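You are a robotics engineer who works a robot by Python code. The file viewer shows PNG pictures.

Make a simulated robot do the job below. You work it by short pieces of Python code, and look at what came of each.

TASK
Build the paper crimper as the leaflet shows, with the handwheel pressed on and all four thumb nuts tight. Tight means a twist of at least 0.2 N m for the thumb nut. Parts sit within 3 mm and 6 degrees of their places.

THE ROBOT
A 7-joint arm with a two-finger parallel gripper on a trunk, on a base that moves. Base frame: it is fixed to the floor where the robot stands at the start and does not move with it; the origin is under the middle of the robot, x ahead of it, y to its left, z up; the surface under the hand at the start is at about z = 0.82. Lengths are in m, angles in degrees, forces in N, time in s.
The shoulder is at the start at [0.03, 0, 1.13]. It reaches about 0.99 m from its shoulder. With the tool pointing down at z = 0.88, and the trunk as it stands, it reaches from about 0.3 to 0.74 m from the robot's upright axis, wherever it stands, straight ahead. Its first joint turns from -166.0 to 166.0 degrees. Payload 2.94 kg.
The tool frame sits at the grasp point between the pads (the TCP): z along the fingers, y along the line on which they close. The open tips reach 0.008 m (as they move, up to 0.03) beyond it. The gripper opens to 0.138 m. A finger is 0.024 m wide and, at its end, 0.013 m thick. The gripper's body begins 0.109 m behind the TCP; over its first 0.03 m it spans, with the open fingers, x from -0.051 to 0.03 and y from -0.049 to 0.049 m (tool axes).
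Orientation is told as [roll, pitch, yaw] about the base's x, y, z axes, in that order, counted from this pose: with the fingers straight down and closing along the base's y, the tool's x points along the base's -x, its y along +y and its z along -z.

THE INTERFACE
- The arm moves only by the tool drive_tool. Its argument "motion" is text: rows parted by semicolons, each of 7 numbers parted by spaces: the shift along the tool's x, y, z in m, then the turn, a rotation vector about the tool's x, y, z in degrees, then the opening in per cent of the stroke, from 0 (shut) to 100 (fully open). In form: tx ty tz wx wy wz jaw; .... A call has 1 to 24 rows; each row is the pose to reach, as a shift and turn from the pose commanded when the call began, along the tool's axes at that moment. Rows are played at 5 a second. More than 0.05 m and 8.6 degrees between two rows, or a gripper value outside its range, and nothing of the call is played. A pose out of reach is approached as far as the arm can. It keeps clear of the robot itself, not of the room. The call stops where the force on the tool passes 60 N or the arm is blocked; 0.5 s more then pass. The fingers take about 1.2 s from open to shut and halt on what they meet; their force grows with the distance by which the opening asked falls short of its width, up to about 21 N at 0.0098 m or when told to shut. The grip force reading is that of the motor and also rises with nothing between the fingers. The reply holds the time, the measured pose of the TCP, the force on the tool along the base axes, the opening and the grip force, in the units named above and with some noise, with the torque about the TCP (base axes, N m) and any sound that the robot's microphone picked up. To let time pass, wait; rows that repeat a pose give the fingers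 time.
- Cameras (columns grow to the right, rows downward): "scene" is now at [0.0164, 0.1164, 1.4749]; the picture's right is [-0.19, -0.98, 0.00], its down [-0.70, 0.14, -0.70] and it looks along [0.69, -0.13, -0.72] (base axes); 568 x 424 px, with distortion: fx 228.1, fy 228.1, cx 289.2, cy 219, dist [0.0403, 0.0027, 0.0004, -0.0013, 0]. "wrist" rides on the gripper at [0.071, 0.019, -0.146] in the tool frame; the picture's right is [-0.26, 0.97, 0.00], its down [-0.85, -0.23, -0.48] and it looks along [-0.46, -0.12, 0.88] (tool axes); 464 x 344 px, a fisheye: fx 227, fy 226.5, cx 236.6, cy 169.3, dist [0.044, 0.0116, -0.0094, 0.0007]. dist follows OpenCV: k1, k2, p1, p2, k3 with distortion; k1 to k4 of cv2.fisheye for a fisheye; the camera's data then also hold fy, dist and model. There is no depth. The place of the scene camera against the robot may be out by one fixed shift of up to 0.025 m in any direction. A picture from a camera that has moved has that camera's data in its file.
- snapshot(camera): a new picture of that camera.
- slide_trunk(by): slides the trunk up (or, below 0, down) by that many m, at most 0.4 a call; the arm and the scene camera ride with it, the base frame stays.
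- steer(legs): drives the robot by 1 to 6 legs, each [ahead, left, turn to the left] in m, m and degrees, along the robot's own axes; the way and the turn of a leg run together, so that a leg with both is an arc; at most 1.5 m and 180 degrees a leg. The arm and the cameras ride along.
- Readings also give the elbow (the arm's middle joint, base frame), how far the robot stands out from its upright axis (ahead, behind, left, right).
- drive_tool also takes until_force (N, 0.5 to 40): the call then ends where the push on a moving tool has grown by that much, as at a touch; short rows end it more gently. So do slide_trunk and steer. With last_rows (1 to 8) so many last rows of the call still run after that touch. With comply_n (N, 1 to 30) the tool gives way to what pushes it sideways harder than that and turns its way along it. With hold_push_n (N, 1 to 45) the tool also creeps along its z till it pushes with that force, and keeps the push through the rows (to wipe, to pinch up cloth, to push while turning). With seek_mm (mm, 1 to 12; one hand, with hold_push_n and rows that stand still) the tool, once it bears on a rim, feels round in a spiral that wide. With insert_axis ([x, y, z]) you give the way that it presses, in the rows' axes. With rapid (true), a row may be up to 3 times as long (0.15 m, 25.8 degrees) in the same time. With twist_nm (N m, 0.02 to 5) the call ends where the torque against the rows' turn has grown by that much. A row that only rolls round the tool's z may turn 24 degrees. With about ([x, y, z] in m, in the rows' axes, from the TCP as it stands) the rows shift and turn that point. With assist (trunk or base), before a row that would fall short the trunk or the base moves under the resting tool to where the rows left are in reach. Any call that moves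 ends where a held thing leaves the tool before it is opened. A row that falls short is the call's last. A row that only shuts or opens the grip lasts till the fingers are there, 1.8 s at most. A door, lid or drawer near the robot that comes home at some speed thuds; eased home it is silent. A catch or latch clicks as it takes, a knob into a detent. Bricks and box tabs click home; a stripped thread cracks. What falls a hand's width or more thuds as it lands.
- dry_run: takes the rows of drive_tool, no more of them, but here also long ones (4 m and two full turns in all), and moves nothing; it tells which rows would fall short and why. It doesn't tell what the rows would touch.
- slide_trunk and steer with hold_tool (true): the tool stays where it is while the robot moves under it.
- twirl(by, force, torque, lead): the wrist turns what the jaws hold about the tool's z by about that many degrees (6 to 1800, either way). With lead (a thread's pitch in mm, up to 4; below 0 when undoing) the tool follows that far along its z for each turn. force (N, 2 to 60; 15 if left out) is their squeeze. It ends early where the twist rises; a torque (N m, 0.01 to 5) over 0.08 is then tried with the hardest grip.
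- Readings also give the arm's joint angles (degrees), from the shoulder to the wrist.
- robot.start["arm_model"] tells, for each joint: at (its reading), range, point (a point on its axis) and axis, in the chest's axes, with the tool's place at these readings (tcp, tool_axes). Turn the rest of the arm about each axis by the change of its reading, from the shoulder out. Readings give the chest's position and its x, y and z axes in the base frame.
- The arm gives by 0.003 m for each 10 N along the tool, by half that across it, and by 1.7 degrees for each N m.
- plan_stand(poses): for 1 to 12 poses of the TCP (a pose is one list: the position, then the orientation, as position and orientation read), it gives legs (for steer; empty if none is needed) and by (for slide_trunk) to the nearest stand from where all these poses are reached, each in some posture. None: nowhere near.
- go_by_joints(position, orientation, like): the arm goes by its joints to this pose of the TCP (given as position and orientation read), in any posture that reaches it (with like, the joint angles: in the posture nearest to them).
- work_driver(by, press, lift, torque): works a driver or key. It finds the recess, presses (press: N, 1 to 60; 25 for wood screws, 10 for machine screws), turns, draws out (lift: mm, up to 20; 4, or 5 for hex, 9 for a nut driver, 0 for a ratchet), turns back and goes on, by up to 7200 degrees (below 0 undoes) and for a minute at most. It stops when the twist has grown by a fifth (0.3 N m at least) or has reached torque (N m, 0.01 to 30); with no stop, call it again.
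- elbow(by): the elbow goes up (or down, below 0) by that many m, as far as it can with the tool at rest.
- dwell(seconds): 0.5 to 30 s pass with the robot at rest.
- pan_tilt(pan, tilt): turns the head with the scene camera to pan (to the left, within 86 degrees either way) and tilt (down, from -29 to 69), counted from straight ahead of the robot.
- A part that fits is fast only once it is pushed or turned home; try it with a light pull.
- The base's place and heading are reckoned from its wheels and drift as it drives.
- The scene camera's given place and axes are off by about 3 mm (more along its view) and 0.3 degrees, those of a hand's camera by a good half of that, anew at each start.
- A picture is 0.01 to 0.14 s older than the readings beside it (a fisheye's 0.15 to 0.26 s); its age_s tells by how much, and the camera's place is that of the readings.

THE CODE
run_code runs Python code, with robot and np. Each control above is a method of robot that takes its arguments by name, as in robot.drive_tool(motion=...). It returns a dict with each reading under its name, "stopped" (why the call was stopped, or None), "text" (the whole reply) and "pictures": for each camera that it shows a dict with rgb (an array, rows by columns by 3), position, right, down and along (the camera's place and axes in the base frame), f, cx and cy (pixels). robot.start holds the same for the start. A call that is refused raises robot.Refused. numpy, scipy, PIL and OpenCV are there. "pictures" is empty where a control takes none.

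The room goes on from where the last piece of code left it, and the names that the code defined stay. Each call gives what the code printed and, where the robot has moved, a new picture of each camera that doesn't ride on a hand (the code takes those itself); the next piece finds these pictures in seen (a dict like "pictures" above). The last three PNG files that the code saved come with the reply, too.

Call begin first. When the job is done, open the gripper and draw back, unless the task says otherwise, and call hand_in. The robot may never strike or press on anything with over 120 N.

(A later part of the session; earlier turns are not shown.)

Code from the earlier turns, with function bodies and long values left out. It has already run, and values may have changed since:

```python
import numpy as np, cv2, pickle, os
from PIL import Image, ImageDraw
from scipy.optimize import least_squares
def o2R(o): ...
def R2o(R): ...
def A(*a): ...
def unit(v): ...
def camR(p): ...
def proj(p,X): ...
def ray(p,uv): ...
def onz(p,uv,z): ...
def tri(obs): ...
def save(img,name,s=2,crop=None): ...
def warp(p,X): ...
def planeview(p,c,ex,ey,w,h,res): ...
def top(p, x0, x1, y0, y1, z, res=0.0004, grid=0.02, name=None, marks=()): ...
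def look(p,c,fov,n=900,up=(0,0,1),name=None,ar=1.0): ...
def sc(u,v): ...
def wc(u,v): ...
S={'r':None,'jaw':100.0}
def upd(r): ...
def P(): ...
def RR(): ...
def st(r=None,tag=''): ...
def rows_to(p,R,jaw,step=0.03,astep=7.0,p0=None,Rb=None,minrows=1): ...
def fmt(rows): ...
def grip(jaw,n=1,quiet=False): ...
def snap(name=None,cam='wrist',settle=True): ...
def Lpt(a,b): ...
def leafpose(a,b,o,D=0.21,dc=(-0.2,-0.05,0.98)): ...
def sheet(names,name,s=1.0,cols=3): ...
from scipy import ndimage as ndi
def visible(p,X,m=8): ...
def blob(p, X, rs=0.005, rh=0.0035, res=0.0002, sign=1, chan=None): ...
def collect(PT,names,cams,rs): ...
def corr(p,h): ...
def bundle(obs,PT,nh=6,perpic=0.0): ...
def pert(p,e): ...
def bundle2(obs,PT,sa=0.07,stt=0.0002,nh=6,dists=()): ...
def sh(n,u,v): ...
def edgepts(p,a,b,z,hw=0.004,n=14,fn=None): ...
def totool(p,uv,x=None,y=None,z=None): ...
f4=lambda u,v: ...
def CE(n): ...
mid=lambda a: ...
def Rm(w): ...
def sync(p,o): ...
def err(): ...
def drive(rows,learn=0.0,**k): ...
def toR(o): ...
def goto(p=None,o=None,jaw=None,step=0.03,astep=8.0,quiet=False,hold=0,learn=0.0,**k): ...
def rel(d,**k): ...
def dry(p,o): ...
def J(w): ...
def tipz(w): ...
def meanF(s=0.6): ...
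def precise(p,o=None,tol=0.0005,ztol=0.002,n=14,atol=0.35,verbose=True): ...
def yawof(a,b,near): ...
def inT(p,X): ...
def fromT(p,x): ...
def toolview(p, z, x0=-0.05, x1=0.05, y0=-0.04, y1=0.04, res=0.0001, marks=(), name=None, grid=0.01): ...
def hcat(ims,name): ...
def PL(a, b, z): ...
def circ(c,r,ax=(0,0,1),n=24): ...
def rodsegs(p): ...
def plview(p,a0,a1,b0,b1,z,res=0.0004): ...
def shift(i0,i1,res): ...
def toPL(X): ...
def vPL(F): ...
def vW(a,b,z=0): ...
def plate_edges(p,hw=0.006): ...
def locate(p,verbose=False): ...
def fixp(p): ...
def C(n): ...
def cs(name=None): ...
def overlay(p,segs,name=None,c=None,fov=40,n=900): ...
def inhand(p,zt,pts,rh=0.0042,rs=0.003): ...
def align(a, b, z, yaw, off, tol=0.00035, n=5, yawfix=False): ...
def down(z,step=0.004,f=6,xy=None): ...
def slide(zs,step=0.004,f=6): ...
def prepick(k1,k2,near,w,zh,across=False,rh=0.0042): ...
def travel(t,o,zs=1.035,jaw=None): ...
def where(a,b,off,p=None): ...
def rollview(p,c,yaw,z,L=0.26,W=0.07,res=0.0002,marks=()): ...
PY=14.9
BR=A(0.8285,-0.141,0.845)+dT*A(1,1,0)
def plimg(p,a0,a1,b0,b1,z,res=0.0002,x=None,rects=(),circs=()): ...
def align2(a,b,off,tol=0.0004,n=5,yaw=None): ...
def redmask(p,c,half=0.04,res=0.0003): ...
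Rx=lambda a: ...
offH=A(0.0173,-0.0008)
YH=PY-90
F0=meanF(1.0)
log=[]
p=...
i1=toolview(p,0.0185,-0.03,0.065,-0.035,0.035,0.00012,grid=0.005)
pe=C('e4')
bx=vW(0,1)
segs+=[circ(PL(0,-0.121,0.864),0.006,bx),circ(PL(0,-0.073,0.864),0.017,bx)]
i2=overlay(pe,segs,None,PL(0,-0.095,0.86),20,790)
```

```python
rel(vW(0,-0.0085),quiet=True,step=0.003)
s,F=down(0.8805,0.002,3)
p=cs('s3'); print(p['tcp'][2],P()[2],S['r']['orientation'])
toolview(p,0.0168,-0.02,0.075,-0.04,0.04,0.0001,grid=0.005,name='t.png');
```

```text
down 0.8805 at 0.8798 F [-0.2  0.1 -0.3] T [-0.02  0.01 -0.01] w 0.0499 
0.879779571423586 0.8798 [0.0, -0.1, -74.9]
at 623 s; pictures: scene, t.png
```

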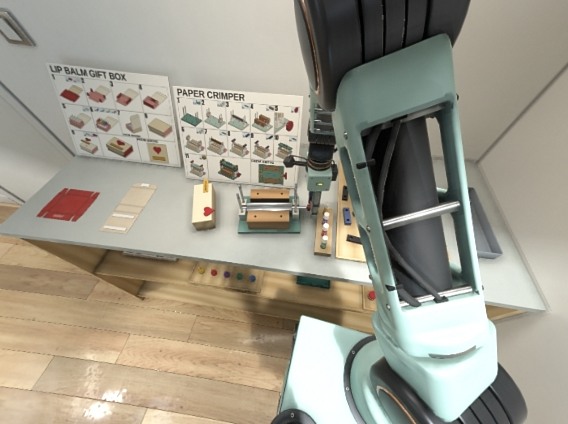

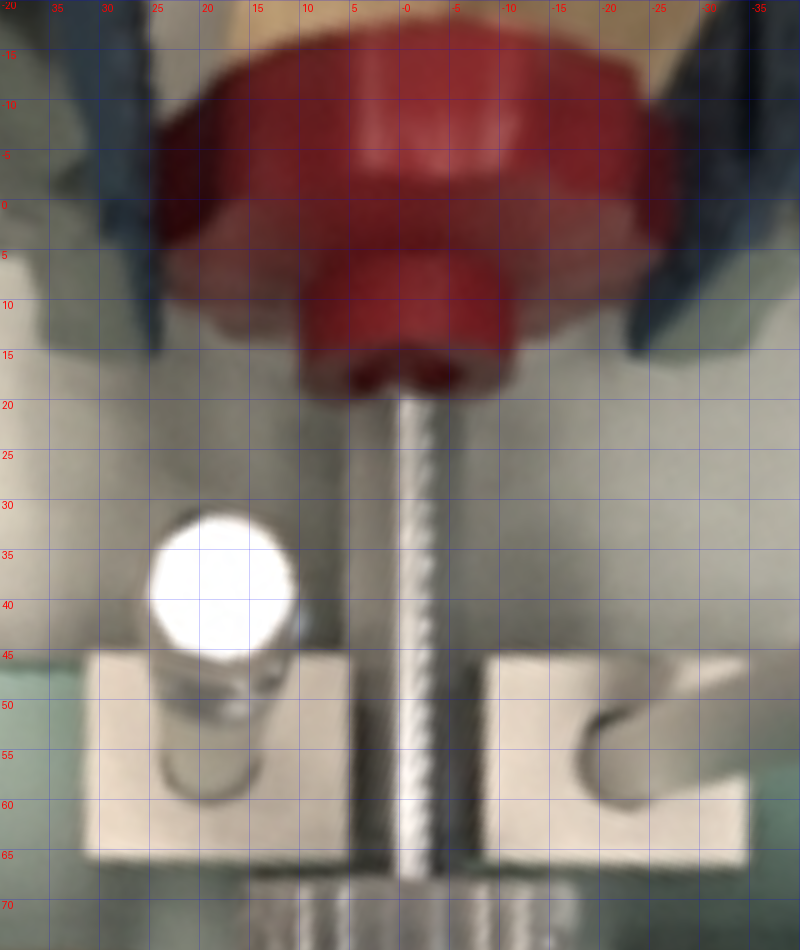

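```python
F0=meanF(1.0); c0=S['cp'].copy()
def stepb(d,f=None):
    k={} if f is None else {'until_force':f}
    r=rel(vW(0,d),step=0.0007,quiet=True,**k); snd=[l for l in r['text'].split('\n') if 'sound' in l or 'click' in l or 'heard' in l]
    F=meanF(0.6)-F0
    print('adv',round(vPL(S['cp']-c0)[1]*1000,1),'read',(vPL(P()-c0)*1000).round(1),'F',vPL(F).round(1),'T',vPL(A(*S['r']['wrist_torque'])).round(2),S['r']['gripper_width'],snd)
    return vPL(F)
for i in range(7):
    F=stepb(0.0015)
    if np.linalg.norm(F)>4: break
p=cs('s4'); locate(p,True)
toolview(p,0.0168,-0.02,0.075,-0.04,0.04,0.0001,grid=0.005,name='t.png');
```

```text
adv 1.5 read [0.6 2.8 0.5] F [-0.1 -0.1 -0.6] T [-0.    0.02  0.  ] 0.0499 []
adv 3.0 read [0.5 3.9 0.6] F [ 0.1  0.  -0.2] T [ 0.    0.01 -0.02] 0.0499 []
adv 4.5 read [1.  5.1 0. ] F [ 0.2 -0.3 -0.3] T [-0.   -0.01  0.  ] 0.0499 []
adv 6.0 read [-0.2  6.9  0.2] F [ 0.1  0.3 -0.4] T [-0.03  0.02 -0.03] 0.0499 []
adv 7.5 read [ 1.1  8.1 -0.4] F [ 0.  -0.1 -0.3] T [ 0.   -0.03  0.03] 0.0499 []
adv 9.0 read [1.1 9.8 0.2] F [-0.3 -0.2 -0.2] T [-0.02  0.01 -0.02] 0.0499 []
adv 10.5 read [-0.3 10.5 -0.4] F [-0.1  0.2 -0.1] T [ 0.02 -0.04  0.02] 0.0499 []
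n [4, 4, 0, 9] shift mm [-0.46 -0.11] yaw -0.5 scale 0.0047 bias 0.03 rms 0.39
at 635 s; pictures: scene, t.png
```

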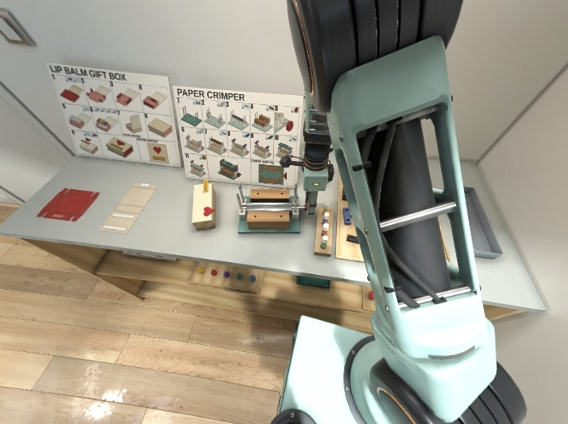

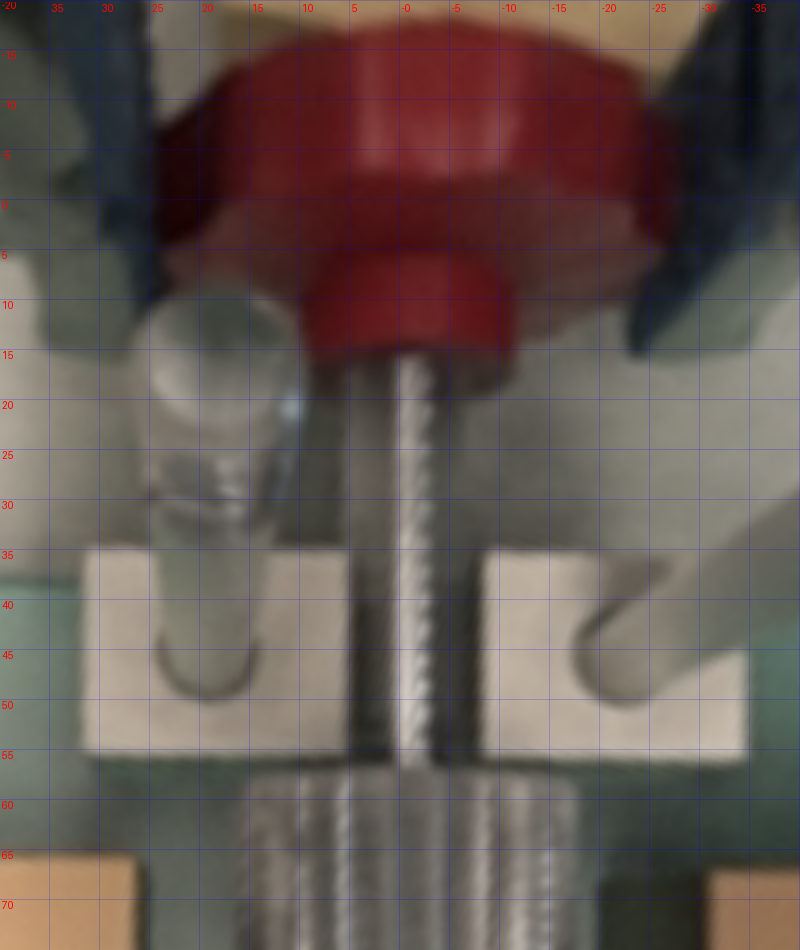

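```python
for i in range(12):
    F=stepb(0.0012)
    if np.linalg.norm(F)>7: break
p=cs('s5'); locate(p,True)
toolview(p,0.0168,-0.02,0.075,-0.04,0.04,0.0001,grid=0.005,name='t.png');
```

```text
adv 11.7 read [ 0.7 11.5  0. ] F [-0.6 -0.2 -0. ] T [ 0.01 -0.    0.04] 0.0499 []
adv 12.9 read [ 0.7 11.4  0. ] F [-0.3 -0.2 -0. ] T [0.   0.01 0.02] 0.0499 []
adv 14.1 read [-0.3 14.5 -1.2] F [-0.3  0.2  0.1] T [ 0.01 -0.    0.04] 0.0499 []
adv 15.3 read [ 0.3 14.4 -0.4] F [ 0.8 -0.1 -0.2] T [-0.01 -0.05  0.01] 0.0499 []
adv 16.5 read [-0.2 15.6  0. ] F [ 0.3  0.  -0. ] T [-0.03 -0.01  0.  ] 0.0499 []
adv 17.7 read [ 1.4 17.4 -0.5] F [ 0.2 -0.5 -0.2] T [ 0.01 -0.01 -0.03] 0.0499 []
adv 18.9 read [ 0.5 18.7  1. ] F [-0.   0.1 -0.1] T [-0.02  0.01  0.  ] 0.0499 []
adv 20.1 read [ 0.5 20.5 -1. ] F [ 0.4 -0.2 -0.5] T [-0.03 -0.02  0.  ] 0.0499 []
adv 21.3 read [ 2.3 20.6  0.5] F [-0.2 -0.7 -1.5] T [-0.04  0.03  0.  ] 0.0499 []
adv 22.5 read [ 0.2 21.  -0.9] F [ 0.2  0.4 -0.2] T [0.03 0.03 0.01] 0.0499 []
adv 23.7 read [-0.6 23.3 -0.1] F [-0.3 -1.1 -1.7] T [-0.01 -0.01  0.01] 0.0499 []
adv 24.9 read [-0.1 24.8 -0.1] F [-0.1 -1.3 -0.4] T [ 0.01 -0.03  0.01] 0.0499 []
n [3, 4, 0, 8] shift mm [0.25 1.01] yaw -0.23 scale -0.0037 bias -0.02 rms 0.09
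at 649 s; pictures: scene, t.png
```

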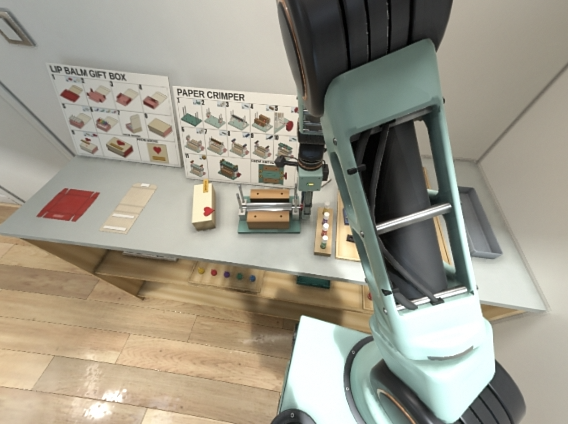

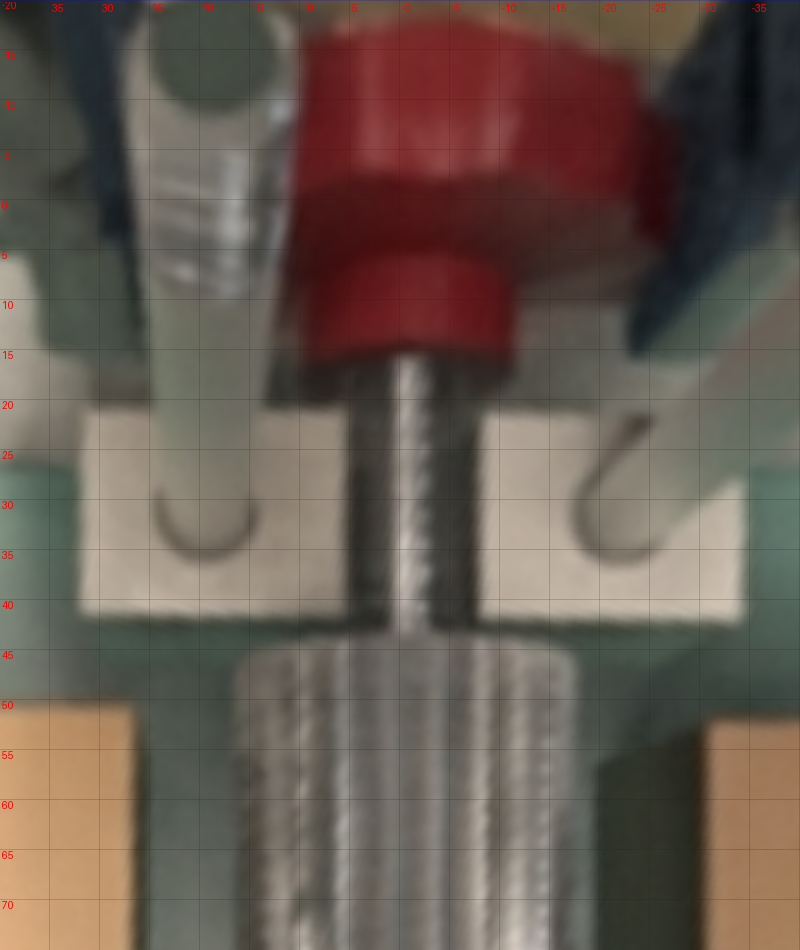

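```python
for i in range(12):
    F=stepb(0.001)
    if np.linalg.norm(F)>12: break
print(S['r']['text'])
p=cs('s6'); locate(p,True)
toolview(p,0.0168,-0.02,0.075,-0.04,0.04,0.0001,grid=0.005,name='t.png');
```

```text
adv 25.9 read [ 0.3 25.  -0.6] F [-0.  -2.   1.1] T [ 0.01 -0.02  0.03] 0.0499 []
adv 26.9 read [ 0.2 26.4 -1.6] F [ 0.4 -1.1  0.4] T [ 0.01  0.04 -0.02] 0.0499 []
adv 27.9 read [ 0.2 26.6 -1.6] F [ 0.1 -2.8  0.1] T [-0.04  0.01  0.03] 0.0499 []
adv 28.9 read [ 0.4 26.6 -1.6] F [-0.1 -5.5  0.2] T [-0.03  0.01  0.02] 0.0499 ['heard: snap']
adv 29.9 read [ 0.4 26.6 -1.5] F [-0.3 -6.8  0.4] T [-0.03 -0.01 -0.01] 0.0499 []
adv 30.9 read [ 0.4 26.7 -1.5] F [ -0.5 -10.2   0.4] T [-0.08  0.02  0.06] 0.0499 []
adv 31.9 read [ 0.5 26.7 -1.5] F [-0.2 -9.9  0.2] T [-0.1   0.03  0.03] 0.0499 []
adv 32.9 read [ 0.5 26.7 -1.5] F [ -0.6 -11.9   0.1] T [-0.12  0.01  0.07] 0.0499 []
adv 33.9 read [ 0.5 26.8 -1.5] F [ -0.8 -13.2   0.1] T [-0.17  0.03  0.08] 0.0499 []
t: 659.5
position: [0.6118, 0.0692, 0.879]
orientation: [-0.1, -0.5, -75.0]
wrist_force: [3.0, -13.0, 0.1]
mean force: [2.65, -12.93, 0.02]
wrist_torque: [-0.17, -0.01, 0.08]
gripper_width: 0.0499
finger_force: 20.5
joint angles: [-49.1, 38.0, -25.9, 106.6, 23.3, 41.0, 85.1]
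elbow: [0.3635, 0.0157, 1.3941]
trunk travel left (down, up): [-0.351, 0.103]
robot x, y, heading: [0.1613, -0.1571, -0.3]
stands out: [0.503, 0.283, 0.328, 0.283]
chest position: [0.1611, -0.159, 1.1312]
chest axes: [[1.0, -0.0004, -0.0003], [0.0004, 1.0, 0.0012], [0.0003, -0.0012, 1.0]]
head pan, tilt: [14.9, 54.9]
stops so far: 1
n [3, 3, 0, 9] shift mm [ 1.1  -0.45] yaw -0.24 scale 0.0031 bias 0.02 rms 0.15
at 660 s; pictures: scene, t.png
```

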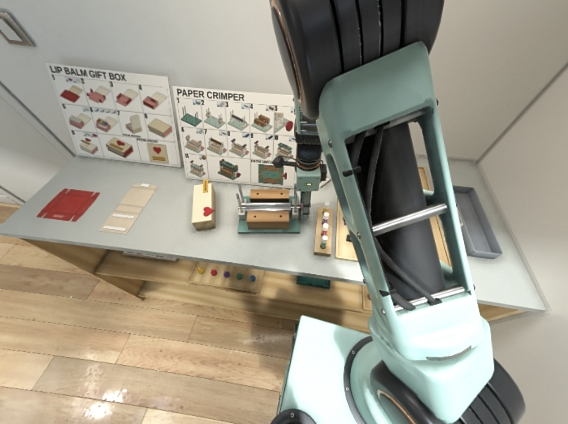

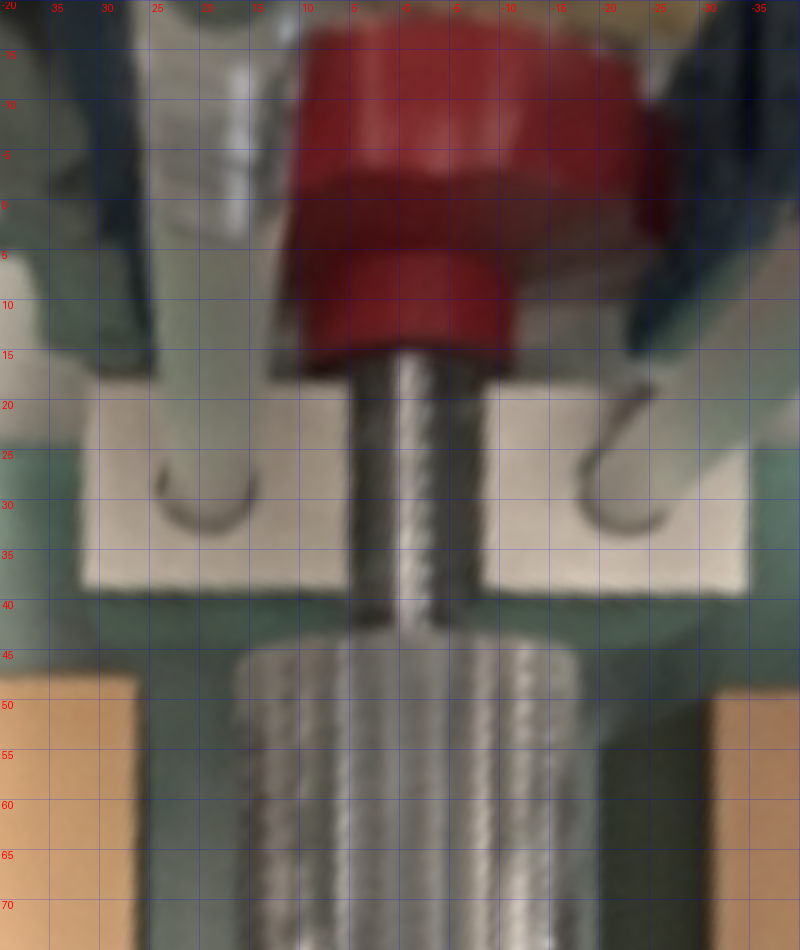

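```python
F=stepb(-0.007)
F=stepb(-0.002)
F=stepb(-0.002)
p=cs('s7'); locate(p,True)
toolview(p,0.0168,-0.02,0.075,-0.04,0.04,0.0001,grid=0.005,name='t.png');
```

```text
adv 26.9 read [-0.3 25.5 -1. ] F [-0.2 -4.1  0.8] T [-0.19 -0.04  0.  ] 0.0499 []
adv 24.9 read [-0.2 25.4 -1. ] F [-0.  -0.8 -0.1] T [-0.16 -0.02 -0.03] 0.0499 []
adv 22.9 read [ 0.2 24.3  0.3] F [ 0.3  1.5 -0.4] T [-0.09  0.   -0.06] 0.0499 []
n [3, 4, 0, 8] shift mm [-0.58  0.92] yaw -0.22 scale 0.0044 bias 0.02 rms 0.13
at 666 s; pictures: scene, t.png
```

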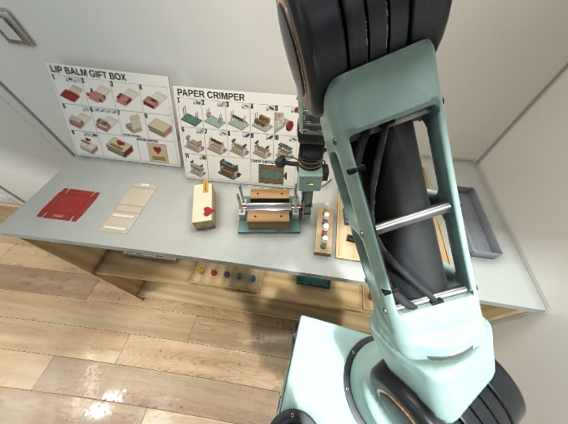

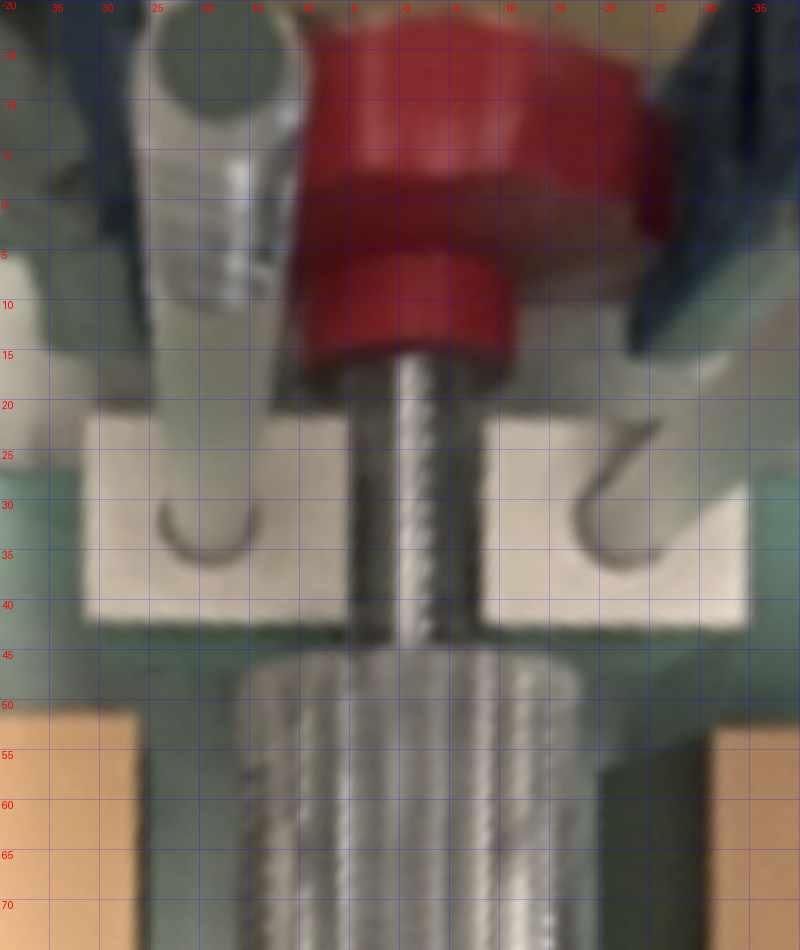

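```python
def gapm(p):
    out=[]
    for (y0,y1,x0,x1) in [(3.5,7,38,52),(-9,-5,38,52),(-33,-27,36,50),(7,10,12,24)]:
        pass
    def edge(y0,y1,x0,x1,sgn,fn=lambda im:im.mean(2)):
        im=planeview(p,fromT(p,[(x0+x1)/2000,(y0+y1)/2000,0.0168]),p['R'][:,0],p['R'][:,1],(x1-x0)/1000,(y1-y0)/1000,0.0001).astype(float)
        g=np.gradient(ndi.gaussian_filter1d(fn(im).mean(0),4))*sgn; return x0+(g.argmax()+.5)*0.1
    rl=edge(2.5,4.5,38,54,1); bl=edge(-32,-27,34,50,-1); hub=edge(-2.5,0.5,10,20,1)
    print('roller edge',round(rl,1),'block edge',round(bl,1),'hub edge',round(hub,1),'gap',round((70.6-(70.6-rl)*0.896)-(70.6-(70.6-bl)*0.963),1))
for n in ('s5','s6','s7'): gapm(C(n))
for i in range(2):
    F=stepb(-0.001); p=cs('s8'); gapm(p)
toolview(p,0.0168,-0.02,0.075,-0.04,0.04,0.0001,grid=0.005,name='t.png');
```

```text
roller edge 43.4 block edge 42.0 hub edge 15.8 gap 3.3
roller edge 43.0 block edge 39.2 hub edge 15.4 gap 5.5
roller edge 45.0 block edge 42.6 hub edge 15.6 gap 3.9
adv 21.9 read [ 0.4 22.3 -0.3] F [0.1 1.1 0.3] T [-0.11 -0.   -0.02] 0.0499 []
roller edge 45.0 block edge 44.2 hub edge 15.6 gap 2.4
adv 20.9 read [ 1.  21.6 -0.2] F [0.6 1.4 0.2] T [-0.08  0.02 -0.02] 0.0499 []
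roller edge 45.0 block edge 45.0 hub edge 15.6 gap 1.6
at 670 s; pictures: scene, t.png
```

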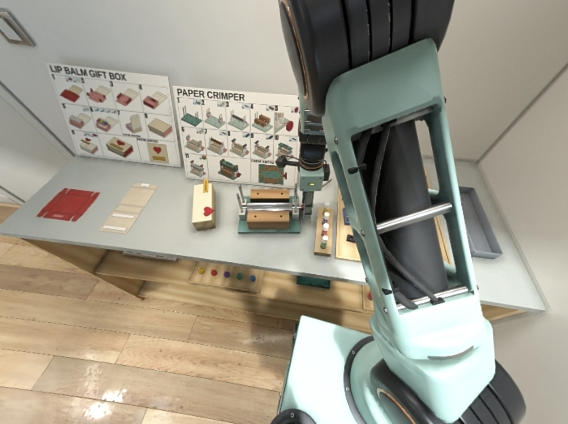

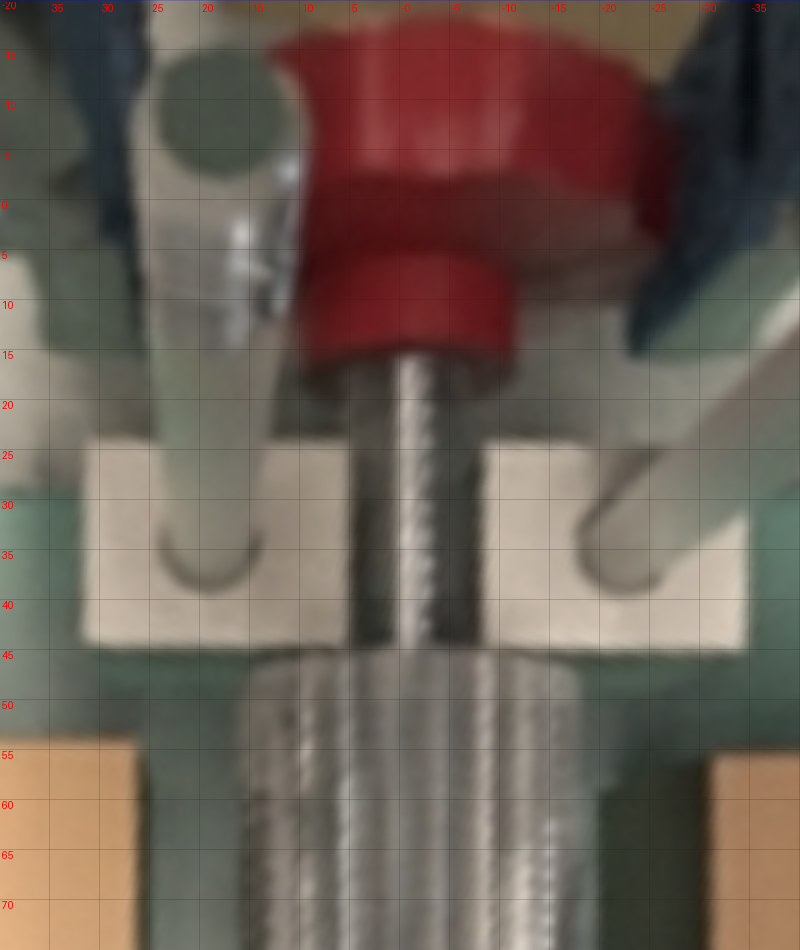

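```python
F=stepb(0.0012)
drive([[0,0,0,0,0,0,J(w)] for w in (0.044,0.050,0.056,0.062,0.062)]); st()
p=cs('s9'); gapm(p)
rel([0,0,0.05],step=0.008,until_force=4,quiet=True)
goto([S['cp'][0],S['cp'][1],1.01],quiet=True)
goto(PL(0.05,-0.06,1.01),[0,0,PY],quiet=True,learn=0.15,jaw=100)
p=cs('e7'); locate(p,True)
i1=plimg(p,-0.05,0.05,-0.14,0.11,0.864,0.0002,rects=[(-.017,.017,-.0725,.0725),(-.011,.011,-.112,-.102),(-.025,.025,-.126,-.112)])
goto(PL(0.05,0.06,1.01),quiet=True,learn=0.1)
p=cs('e8'); locate(p,True)
i2=plimg(p,-0.05,0.05,-0.14,0.11,0.870,0.0002,rects=[(-.032,.032,.075,.095),(-.032,.032,-.095,-.075)])
Image.fromarray(np.vstack([i1,i2])).save('t.png')
```

```text
adv 22.1 read [ 1.  22.2 -0.5] F [-0.  -1.6 -0. ] T [-0.08 -0.03  0.01] 0.0499 []
 t 673.0 p [0.6134, 0.0648, 0.8791] o [-0.1, -0.2, -74.9] F [-0.4, -1.0, 0.1] T [-0.04, -0.02, 0.01] w 0.0619 g 0.0 stop: None
   > mean force: [0.27, -0.25, -0.22]
roller edge 44.4 block edge 43.8 hub edge 15.0 gap 2.2
n [3, 5, 9, 11] shift mm [-0.27 -0.95] yaw -0.06 scale 0.0019 bias -0.01 rms 0.21
n [5, 4, 9, 10] shift mm [ 1.64 -0.03] yaw -0.21 scale -0.0001 bias -0.02 rms 0.2
at 682 s; pictures: scene, t.png
```

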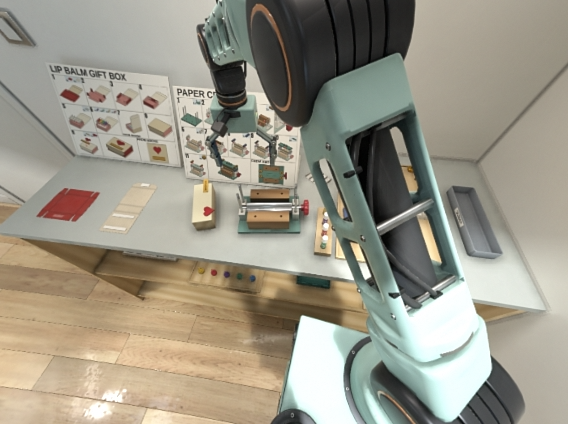

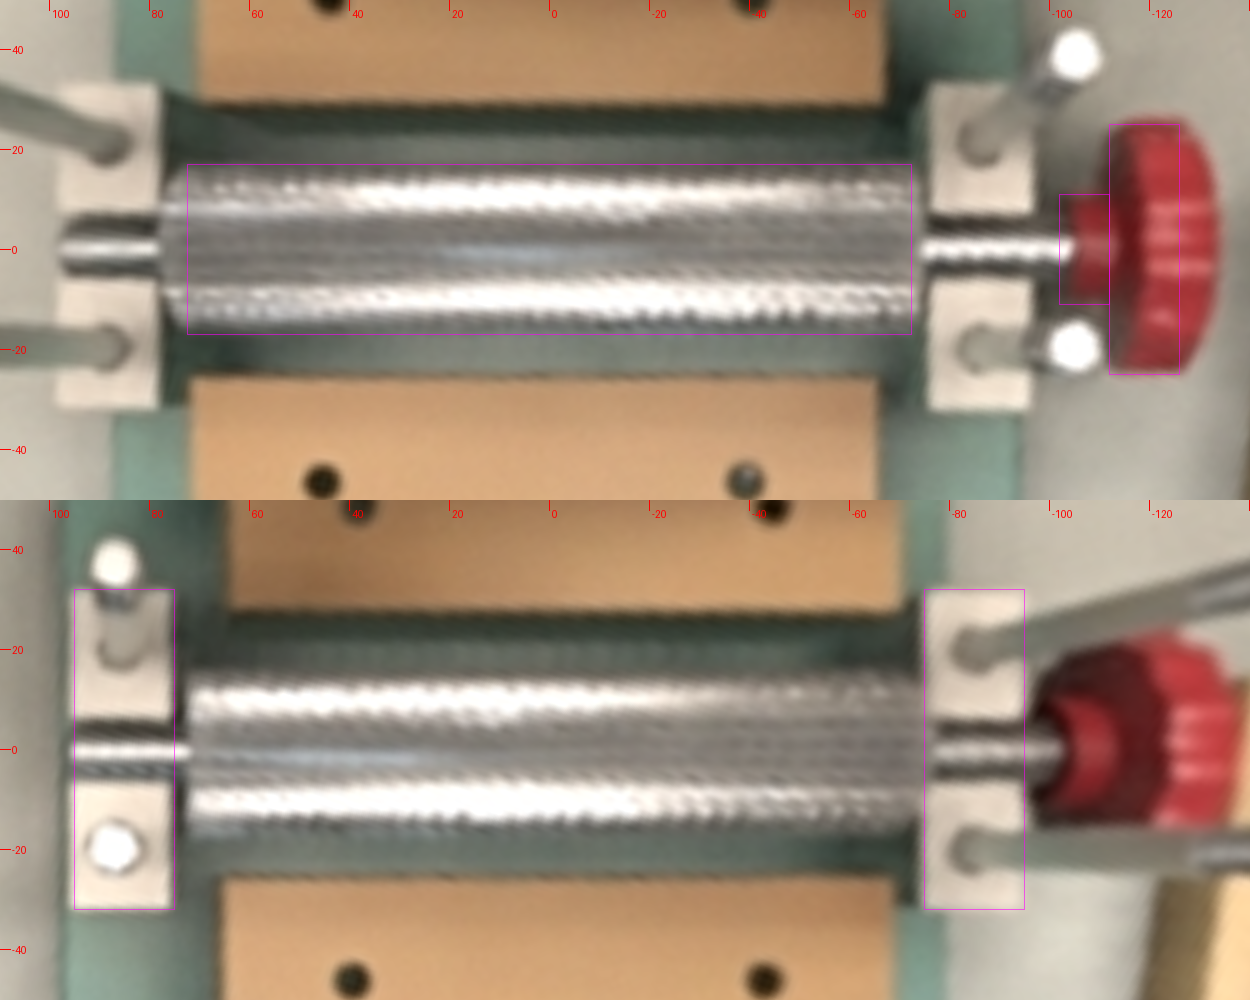

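```python
WHo={}
for a in(0.046,-0.046):
    for b in(0.04,-0.04):
        vals=[]
        for n in ('e6','e7','e8'):
            p=C(n); x=locate(p); t=toPL(p['tcp'])
            bl=blob(p,PL(a+x[0],b+x[1],0.880),0.003,0.0033)
            vals.append(toPL(bl['X'])-x[:2])
        WHo[(a,b)]=np.mean(vals,0); print(a,b,(np.array(vals)*1000).round(1).tolist())
lib8=r'''
def locate(p,verbose=False,holes=True):
    M=plate_edges(p); t=toPL(p['tcp']); cam=toPL(p['position'])
    if len(M)==0: M=np.zeros((0,5))
    Hs=[]
    if holes:
        for k,ab in WHo.items():
            X=PL(ab[0],ab[1],0.880); u,v=proj(p,X)[0]
            if not(10<u<454 and 10<v<262) or np.hypot(u-236,v-169)>235: continue
            b=blob(p,X,0.003,0.0033)
            if b is None or not(0.0062<b['dia']<0.0078) or b['con']<25: continue
            ring=warp(p,np.array([circ(b['X'],0.007,n=12)]))[0].astype(float)
            if ((ring[:,0]-ring[:,2])/(ring[:,0]+5)).min()<0.22: continue
            Hs.append(np.r_[ab,toPL(b['X'])-ab])
    Hs=np.array(Hs).reshape(-1,4)
    if len(M)+4*len(Hs)<6: return None
    hc=p['position'][2]
    def mod(x,ab,z):
        s=x[3]*(hc-0.8335)/(hc-z)
        return np.stack([x[0]-x[2]*(ab[:,1]-t[1])+s*(ab[:,0]-cam[0]),x[1]+x[2]*(ab[:,0]-t[0])+s*(ab[:,1]-cam[1])],1)
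    def f(x):
        d=mod(x,M[:,:2],0.8335)
        return np.r_[((d*M[:,2:4]).sum(1)+x[4]-M[:,4])/0.0004,((mod(x,Hs[:,:2],0.880)-Hs[:,2:])/0.0002).ravel(),x[0]/0.003,x[1]/0.003,x[2]/0.005,x[3]/0.004,x[4]/0.0001]
    s=least_squares(f,np.zeros(5),loss='soft_l1',x_scale=0.001)
    if verbose: print('n',[int(((M[:,2]==a)&(M[:,3]==b)).sum()) for a,b in[(-1,0),(1,0),(0,1),(0,-1)]],'holes',len(Hs),'shift mm',(s.x[:2]*1000).round(2),'yaw',np.degrees(s.x[2]).round(2),'scale',s.x[3].round(4),'rms',(np.sqrt((s.fun**2).mean())).round(2))
    return s.x
'''
open('/workdir/lib8.py','w').write(lib8); exec(lib8)
for n in ('e6','e7','e8','s1','s3'): locate(C(n),True)
def pickwhite(k,near,depth=0.0145):
    m,ya,p,hs=prepick(k+'1',k+'2',near,0.033,0.91)
    c=hs.mean(0); d=p['R']@A(c[0],c[1]+0.0005,0); rel(d*A(1,1,0),quiet=True)
    zt=0.0293-depth
    r=rel([0,0,-(c[2]-zt)],step=0.004,until_force=4,quiet=True)
    if r['stopped']: return None
    p=cs(); print('top in tool z',p['tcp'][2]-m[2],P()[2]-m[2],S['cp'][2]-m[2])
    grip(0,2)
    rel([0,0,0.03],step=0.008,quiet=True)
    p=cs('h'+k); hb=inhand(p,zt,[(0.02,0),(-0.02,0)])
    return hb,zt,p
goto([0.6,-0.05,1.03],quiet=True,learn=0.2)
hb,zt,p=pickwhite('C',90)
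toolview(p,zt,res=0.00015,name='t.png');
```

```text
0.046 0.04 [[46.8, 39.7], [47.0, 39.5], [46.5, 39.7]]
0.046 -0.04 [[46.6, -40.4], [47.2, -40.4], [46.4, -40.1]]
-0.046 0.04 [[-45.7, 40.9], [-45.2, 40.8], [-45.4, 40.9]]
-0.046 -0.04 [[-45.6, -39.1], [-45.1, -39.1], [-45.4, -38.6]]
n [5, 5, 8, 10] holes 4 shift mm [0.96 0.76] yaw -0.09 scale 0.0022 rms 0.63
n [3, 5, 9, 11] holes 4 shift mm [-0.18 -0.99] yaw -0.05 scale 0.0012 rms 0.65
n [5, 4, 9, 10] holes 4 shift mm [ 1.67 -0.07] yaw -0.13 scale -0.0011 rms 0.53
n [4, 4, 0, 8] holes 2 shift mm [0.04 0.03] yaw -0.19 scale -0.0034 rms 1.4
n [4, 5, 0, 4] holes 1 shift mm [ 0.67 -0.81] yaw 0.15 scale -0.0011 rms 0.64
mid [ 0.6964 -0.2948  0.8624] yaw 98.5051408621253 cam tcp-cmd [ 0.3 -2.8  0.1]
C1 [-20.3  -1.2  47.7] 9.1
C2 [19.2 -1.1 47.7] 9.5
top in tool z 0.014627996224403805 0.014337512884685655 0.014707013367160848
grip t 693.2 p [0.6979, -0.2951, 0.8768] o [0.3, 0.0, 98.6] F [-0.3, -0.2, -0.1] T [0.02, -0.01, 0.02] w 0.0199 g 20.8 stop: None
   > mean force: [0.16, -0.17, -0.13]
  hole [19.5  -0.42] dia 9.4 con 66
  hole [-20.03  -0.72] dia 9.0 con 120
at 695 s; pictures: scene, t.png
```

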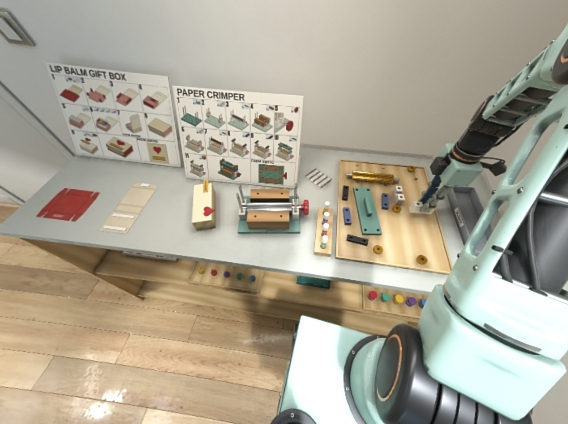

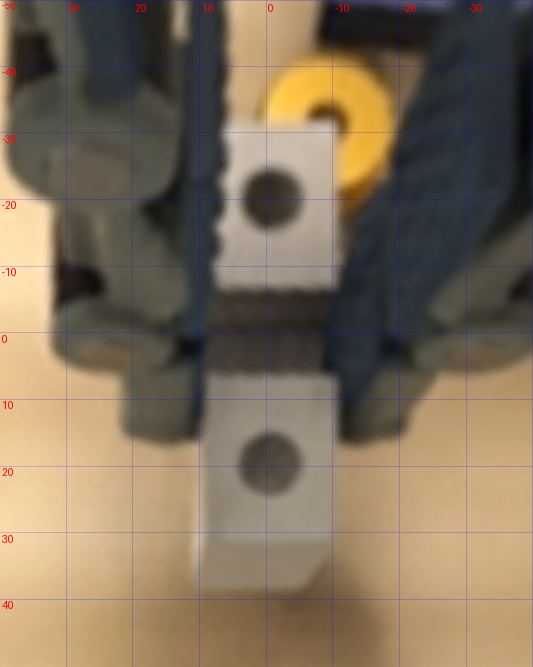

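```python
lib9=r'''
def align2(a,b,off,tol=0.0004,n=5,yaw=None):
    for i in range(n):
        p=cs('al'); x=locate(p)
        e=toPL(p['tcp']+p['R']@A(off[0],off[1],0))-x[:2]-A(a,b)
        ey=0 if yaw is None else R2o(p['R'])[2]-np.degrees(x[2])-yaw
        print('  align2',i,(e*1000).round(2),'yaw',round(ey,2),'z',p['tcp'][2].round(4),'tilt',R2o(p['R'])[:2].round(1))
        if (np.linalg.norm(e)<tol and abs(ey)<0.25) or i==n-1: break
        goto(S['cp']-vW(*e)*0.75,Rm([0,0,-ey*0.7 if abs(ey)>0.18 else 0])@S['cR'],quiet=True)
    return p
def passz(a,b,off,yaw,zc,over=0.008,tries=4):
    # gets the part past a ledge that it would meet at TCP height zc
    for k in range(tries):
        align2(a,b,off,yaw=yaw,tol=0.0005 if k==0 else 0.00035,n=4)
        s,F=down(zc-over,0.001,3.5)
        if not s: return True
        rel([0,0,0.003],quiet=True)
    return False
def thread_on(a,b,off,zb,zseat,yaw):
    # zb: the part's underside in tool z; zseat: world height at which that underside comes to rest
    R=o2R([0,0,yaw]); t=PL(a,b,0)-R@A(off[0],off[1],0)
    travel(t,[0,0,yaw],zs=0.956+zb+0.03)
    goto([t[0],t[1],0.956+zb+0.005],quiet=True,step=0.008)
    if not passz(a,b,off,yaw,0.956+zb): return False
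    if zseat<0.934:
        s,F=down(0.936+zb+0.004,0.002,4)
        if s: return False
        if not passz(a,b,off,yaw,0.936+zb,over=min(0.007,0.936-zseat-0.002)): return False
        if zseat<0.92 and not slide([z for z in np.arange(0.936+zb-0.025,zseat+zb+0.008,-0.025)]+[zseat+zb+0.005]): return False
    s,F=down(zseat+zb-0.006,0.001,4)
    print('underside at',round(P()[2]-zb,4),'expected',zseat)
    return bool(s) and abs(P()[2]-zb-zseat)<0.003
'''
open('/workdir/lib9.py','w').write(lib9); exec(lib9)
off=hb.mean(0)+A(0,-0.0002)
ok=thread_on(0,0.085,off,zt+0.034,0.870,PY); print(ok)
p=cs(); overlay(p,[],'t.png',PL(-0.01,0.075,0.89),60,700);
```

```text
travel err (array([-0.3707, -0.5068, -0.51  ]), array([ 0.0822,  0.0217, -0.17  ]))
  align2 0 [-0.52 -0.86] yaw -0.1 z 1.0086 tilt [0.1 0.1]
  align2 1 [-0.45  0.46] yaw -0.12 z 1.0076 tilt [-0.   0.1]
  align2 2 [-0.38  0.48] yaw -0.12 z 1.0077 tilt [-0.   0.1]
  align2 3 [0.65 0.34] yaw -0.1 z 1.0074 tilt [0.1 0.1]
  down 0.9967999999999999 at 0.9977 F [ 0.1 -0.1 -0.2] T [-0.03 -0.    0.  ] w 0.0199 
  down 0.9888 at 0.9886 F [ 0.4  0.1 -0.5] T [-0.03 -0.01  0.  ] w 0.0199 
  align2 0 [ 1.22 -0.68] yaw -0.04 z 0.9875 tilt [0.1 0. ]
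  align2 1 [ 0.43 -0.69] yaw -0.11 z 0.988 tilt [0.  0.1]
  align2 2 [ 0.52 -0.61] yaw -0.11 z 0.9879 tilt [0.  0.1]
  align2 3 [0.43 0.44] yaw -0.1 z 0.988 tilt [0.  0.1]
 t 715.6 p [0.5578, 0.2636, 0.9851] o [0.0, 0.0, 14.8] F [0.8, -0.2, -0.4] T [0.04, -0.02, -0.01] w 0.0199 g 20.8 stop: stopped in row 8: the force on the tool changed by as much as was asked; the commanded pose now lies on the row's line, as far along as the tool got
  down 0.9778 at 0.9851 F [ 0.6  0.2 -0.2] T [-0.01 -0.02 -0.03] w 0.0199 STOP
  align2 0 [-0.24  0.12] yaw -0.07 z 0.9873 tilt [0.1 0. ]
  down 0.9778 at 0.9772 F [ 0.1  0.1 -0.7] T [-0.01 -0.02  0.  ] w 0.0199 
  down 0.9598 at 0.9596 F [ 0.7  0.3 -0.6] T [-0.01 -0.01 -0.01] w 0.0199 
  down 0.9348 at 0.9335 F [ 0.3 -2.5  0.2] T [-0.02  0.01  0.07] w 0.0199 
  eased [ 0.08 -0.64  0.  ]
  down 0.9238 at 0.9238 F [ 0.5 -0.3 -0.4] T [-0.03 -0.04  0.03] w 0.0199 
 t 728.8 p [0.559, 0.2631, 0.9186] o [0.0, 0.0, 14.8] F [-0.3, 0.8, 0.5] T [0.03, -0.02, 0.03] w 0.0199 g 20.8 stop: stopped in row 8: the force on the tool changed by as much as was asked; the commanded pose now lies on the row's line, as far along as the tool got
  down 0.9128 at 0.9186 F [ 0.2 -0.2  0. ] T [ 0.01 -0.02 -0.03] w 0.0199 STOP
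underside at 0.8698 expected 0.87
True
at 730 s; pictures: scene, t.png
```

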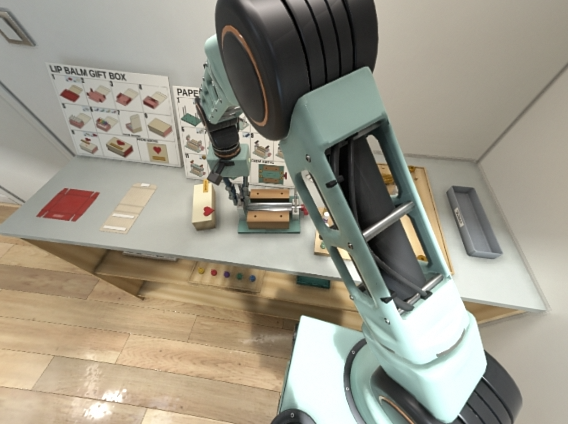

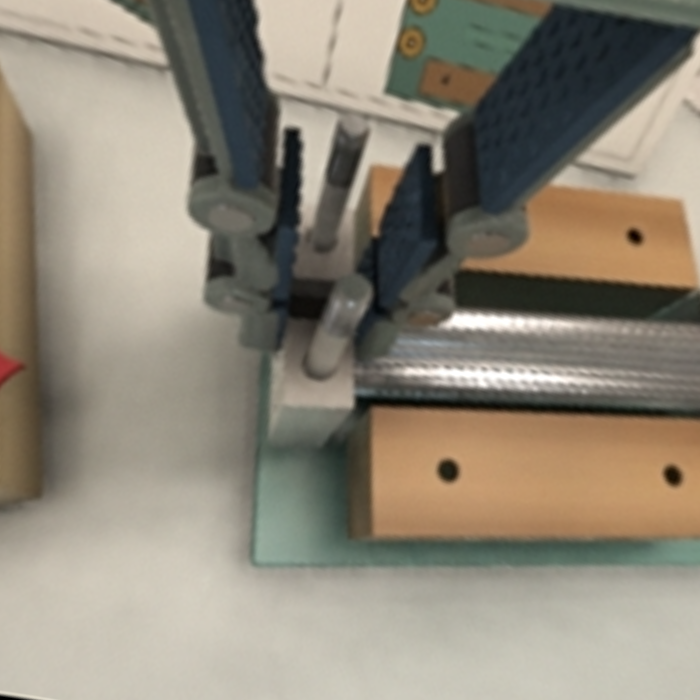

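```python
grip(J(0.030),2,quiet=True)
goto([S['cp'][0],S['cp'][1],1.02],step=0.015,quiet=True)
goto([0.62,-0.05,1.03],quiet=True,learn=0.2)
hb,zt,p=pickwhite('D',0)
toolview(p,zt,res=0.00015,name='t.png');
```

```text
mid [ 0.7584 -0.2334  0.8623] yaw 9.099144576729344 cam tcp-cmd [ 0.6 -1.   1.2]
D1 [-19.6   0.4  48.9] 9.7
D2 [19.   0.8 48.9] 9.1
top in tool z 0.014135798588868265 0.013326165951371816 0.013646982842652866
grip t 742.6 p [0.7586, -0.2321, 0.8757] o [-0.2, -0.1, 9.2] F [0.4, 0.3, -0.2] T [0.04, 0.0, 0.0] w 0.0204 g 20.8 stop: None
   > mean force: [-0.13, 0.27, 0.26]
  hole [20.17 -0.51] dia 9.4 con 88
  hole [-17.94  -0.59] dia 9.7 con 32
at 744 s; pictures: scene, t.png
```

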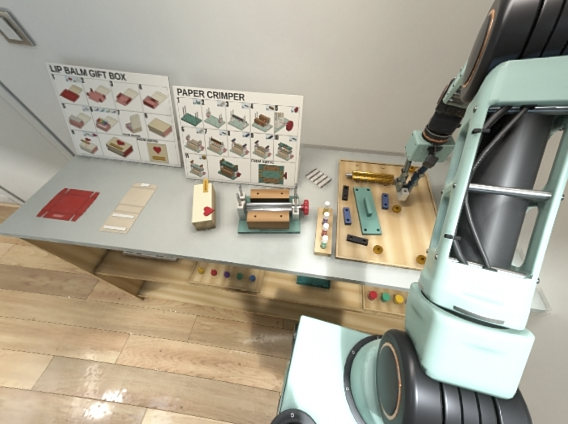

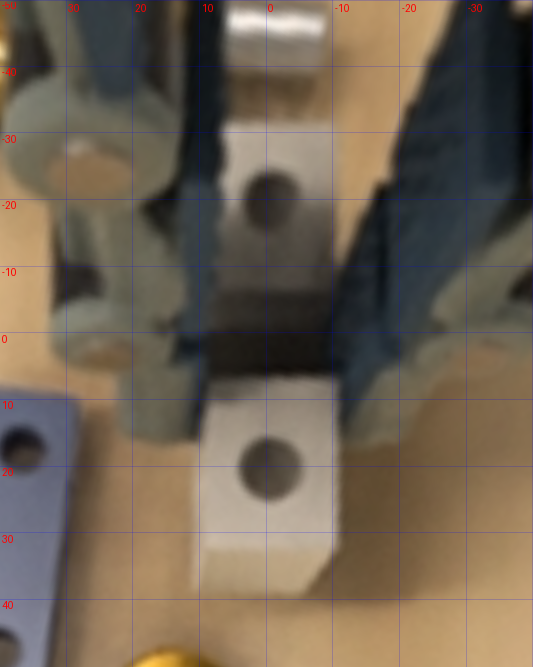

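```python
zt=0.0138; off=A(0.0006,-0.0007)
ok=thread_on(0,-0.085,off,zt+0.034,0.870,PY); print(ok)
p=cs(); overlay(p,[],'t.png',PL(-0.01,-0.085,0.89),60,700);
```

```text
travel err (array([ 0.9298,  2.1541, -0.085 ]), array([ 0.0822,  0.0218, -0.085 ]))
  align2 0 [1.52 0.03] yaw -0.02 z 1.0087 tilt [0.1 0.1]
  align2 1 [-0.33 -0.02] yaw -0.05 z 1.0089 tilt [0.1 0.1]
  down 0.9958 at 0.9964 F [1.6 2.9 0.1] T [ 0.14 -0.1   0.07] w 0.0204 
  down 0.9878 at 0.9883 F [0.4 2.8 0.4] T [ 0.13 -0.01  0.04] w 0.0204 
  align2 0 [-0.53 -0.34] yaw 0.09 z 0.9893 tilt [0.3 0.1]
  align2 1 [-0.73 -0.5 ] yaw 0.01 z 0.989 tilt [ 0.3 -0.1]
  align2 2 [-0.54 -0.34] yaw 0.03 z 0.989 tilt [0.2 0.1]
  align2 3 [0.26 0.09] yaw -0.06 z 0.9876 tilt [-0.   0.1]
 t 762.0 p [0.6029, 0.0999, 0.9835] o [0.1, 0.0, 14.7] F [-0.1, -0.9, 0.0] T [0.03, -0.03, -0.02] w 0.0204 g 21.0 stop: stopped in row 9: the force on the tool changed by as much as was asked; the commanded pose now lies on the row's line, as far along as the tool got
  down 0.9768 at 0.9835 F [-0.1  0.2  0.1] T [-0.01 -0.02 -0.01] w 0.0204 STOP
  align2 0 [1.02 0.11] yaw -0.05 z 0.9869 tilt [0.1 0.1]
  align2 1 [-0.36 -0.04] yaw -0.05 z 0.9868 tilt [ 0.1 -0. ]
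  align2 2 [-0.33 -0.  ] yaw -0.06 z 0.9868 tilt [ 0.1 -0. ]
  down 0.9768 at 0.9772 F [ 0.1  1.2 -0.5] T [0.07 0.01 0.01] w 0.0204 
  down 0.9588 at 0.9578 F [ 0.   0.9 -0.6] T [0.02 0.03 0.  ] w 0.0204 
  down 0.9338 at 0.9333 F [ 0.1  0.4 -0.6] T [ 0.01 -0.01  0.01] w 0.0204 
  down 0.9228 at 0.9233 F [ 0.   0.6 -0.4] T [0.03 0.   0.  ] w 0.0204 
 t 777.1 p [0.6037, 0.0976, 0.9182] o [0.2, 0.0, 14.7] F [0.0, 0.7, 0.7] T [0.02, -0.04, 0.01] w 0.0204 g 20.5 stop: stopped in row 10: the force on the tool changed by as much as was asked; the commanded pose now lies on the row's line, as far along as the tool got
  down 0.9117999999999999 at 0.9182 F [ 0.  -0.1  0.2] T [ 0.   -0.03 -0.01] w 0.0204 STOP
underside at 0.8704 expected 0.87
True
at 778 s; pictures: scene, t.png
```

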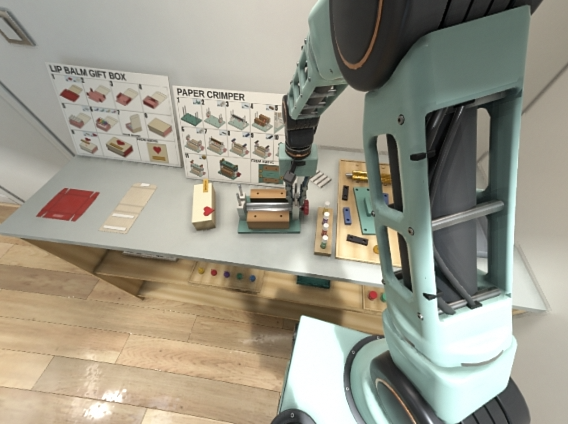

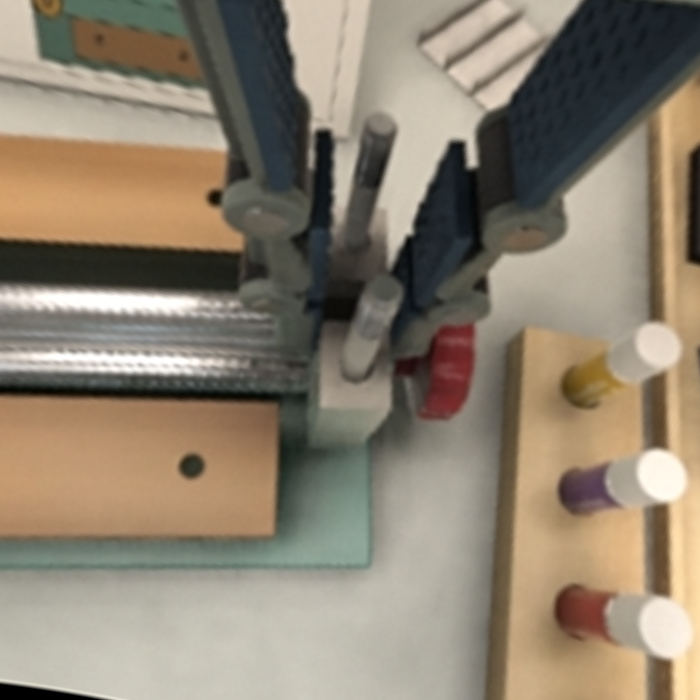

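```python
drive([[0,0,0,0,0,0,J(w)] for w in (0.026,0.026)])
goto([S['cp'][0],S['cp'][1],1.02],step=0.012,quiet=True)
goto(PL(0.05,0,1.02),quiet=True,learn=0.15,jaw=100)
p=cs('e9'); locate(p,True)
i2=plimg(p,-0.05,0.05,-0.14,0.11,0.904,0.0002,rects=[(-.032,.032,.075,.095),(-.032,.032,-.095,-.075)]); Image.fromarray(i2).save('x.png')
goto([0.66,-0.05,1.03],[0,0,50],quiet=True,learn=0.2,jaw=J(0.044))
goto([BR[0],BR[1],0.96],[0,0,95.8],quiet=True,learn=0.2)
goto([BR[0],BR[1],0.905],quiet=True,learn=0.1); st()
p=cs('r9'); zt=inT(p,BR)[2]; print(inT(p,BR),p['tcp']-S['cp'])
toolview(p,zt,-0.11,0.11,-0.05,0.05,0.0002,name='t.png');
```

```text
n [4, 5, 8, 10] holes 4 shift mm [-0.16  1.29] yaw -0.04 scale -0.0034 rms 0.65
 t 788.3 p [0.829, -0.1416, 0.9052] o [-0.1, -0.1, 95.7] F [0.5, -0.1, -0.2] T [0.02, -0.02, 0.0] w 0.044 g 0.1 stop: None
[-0.0019 -0.0002  0.06  ] [ 0.0001 -0.0019 -0.    ]
at 789 s; pictures: scene, x.png, t.png
```

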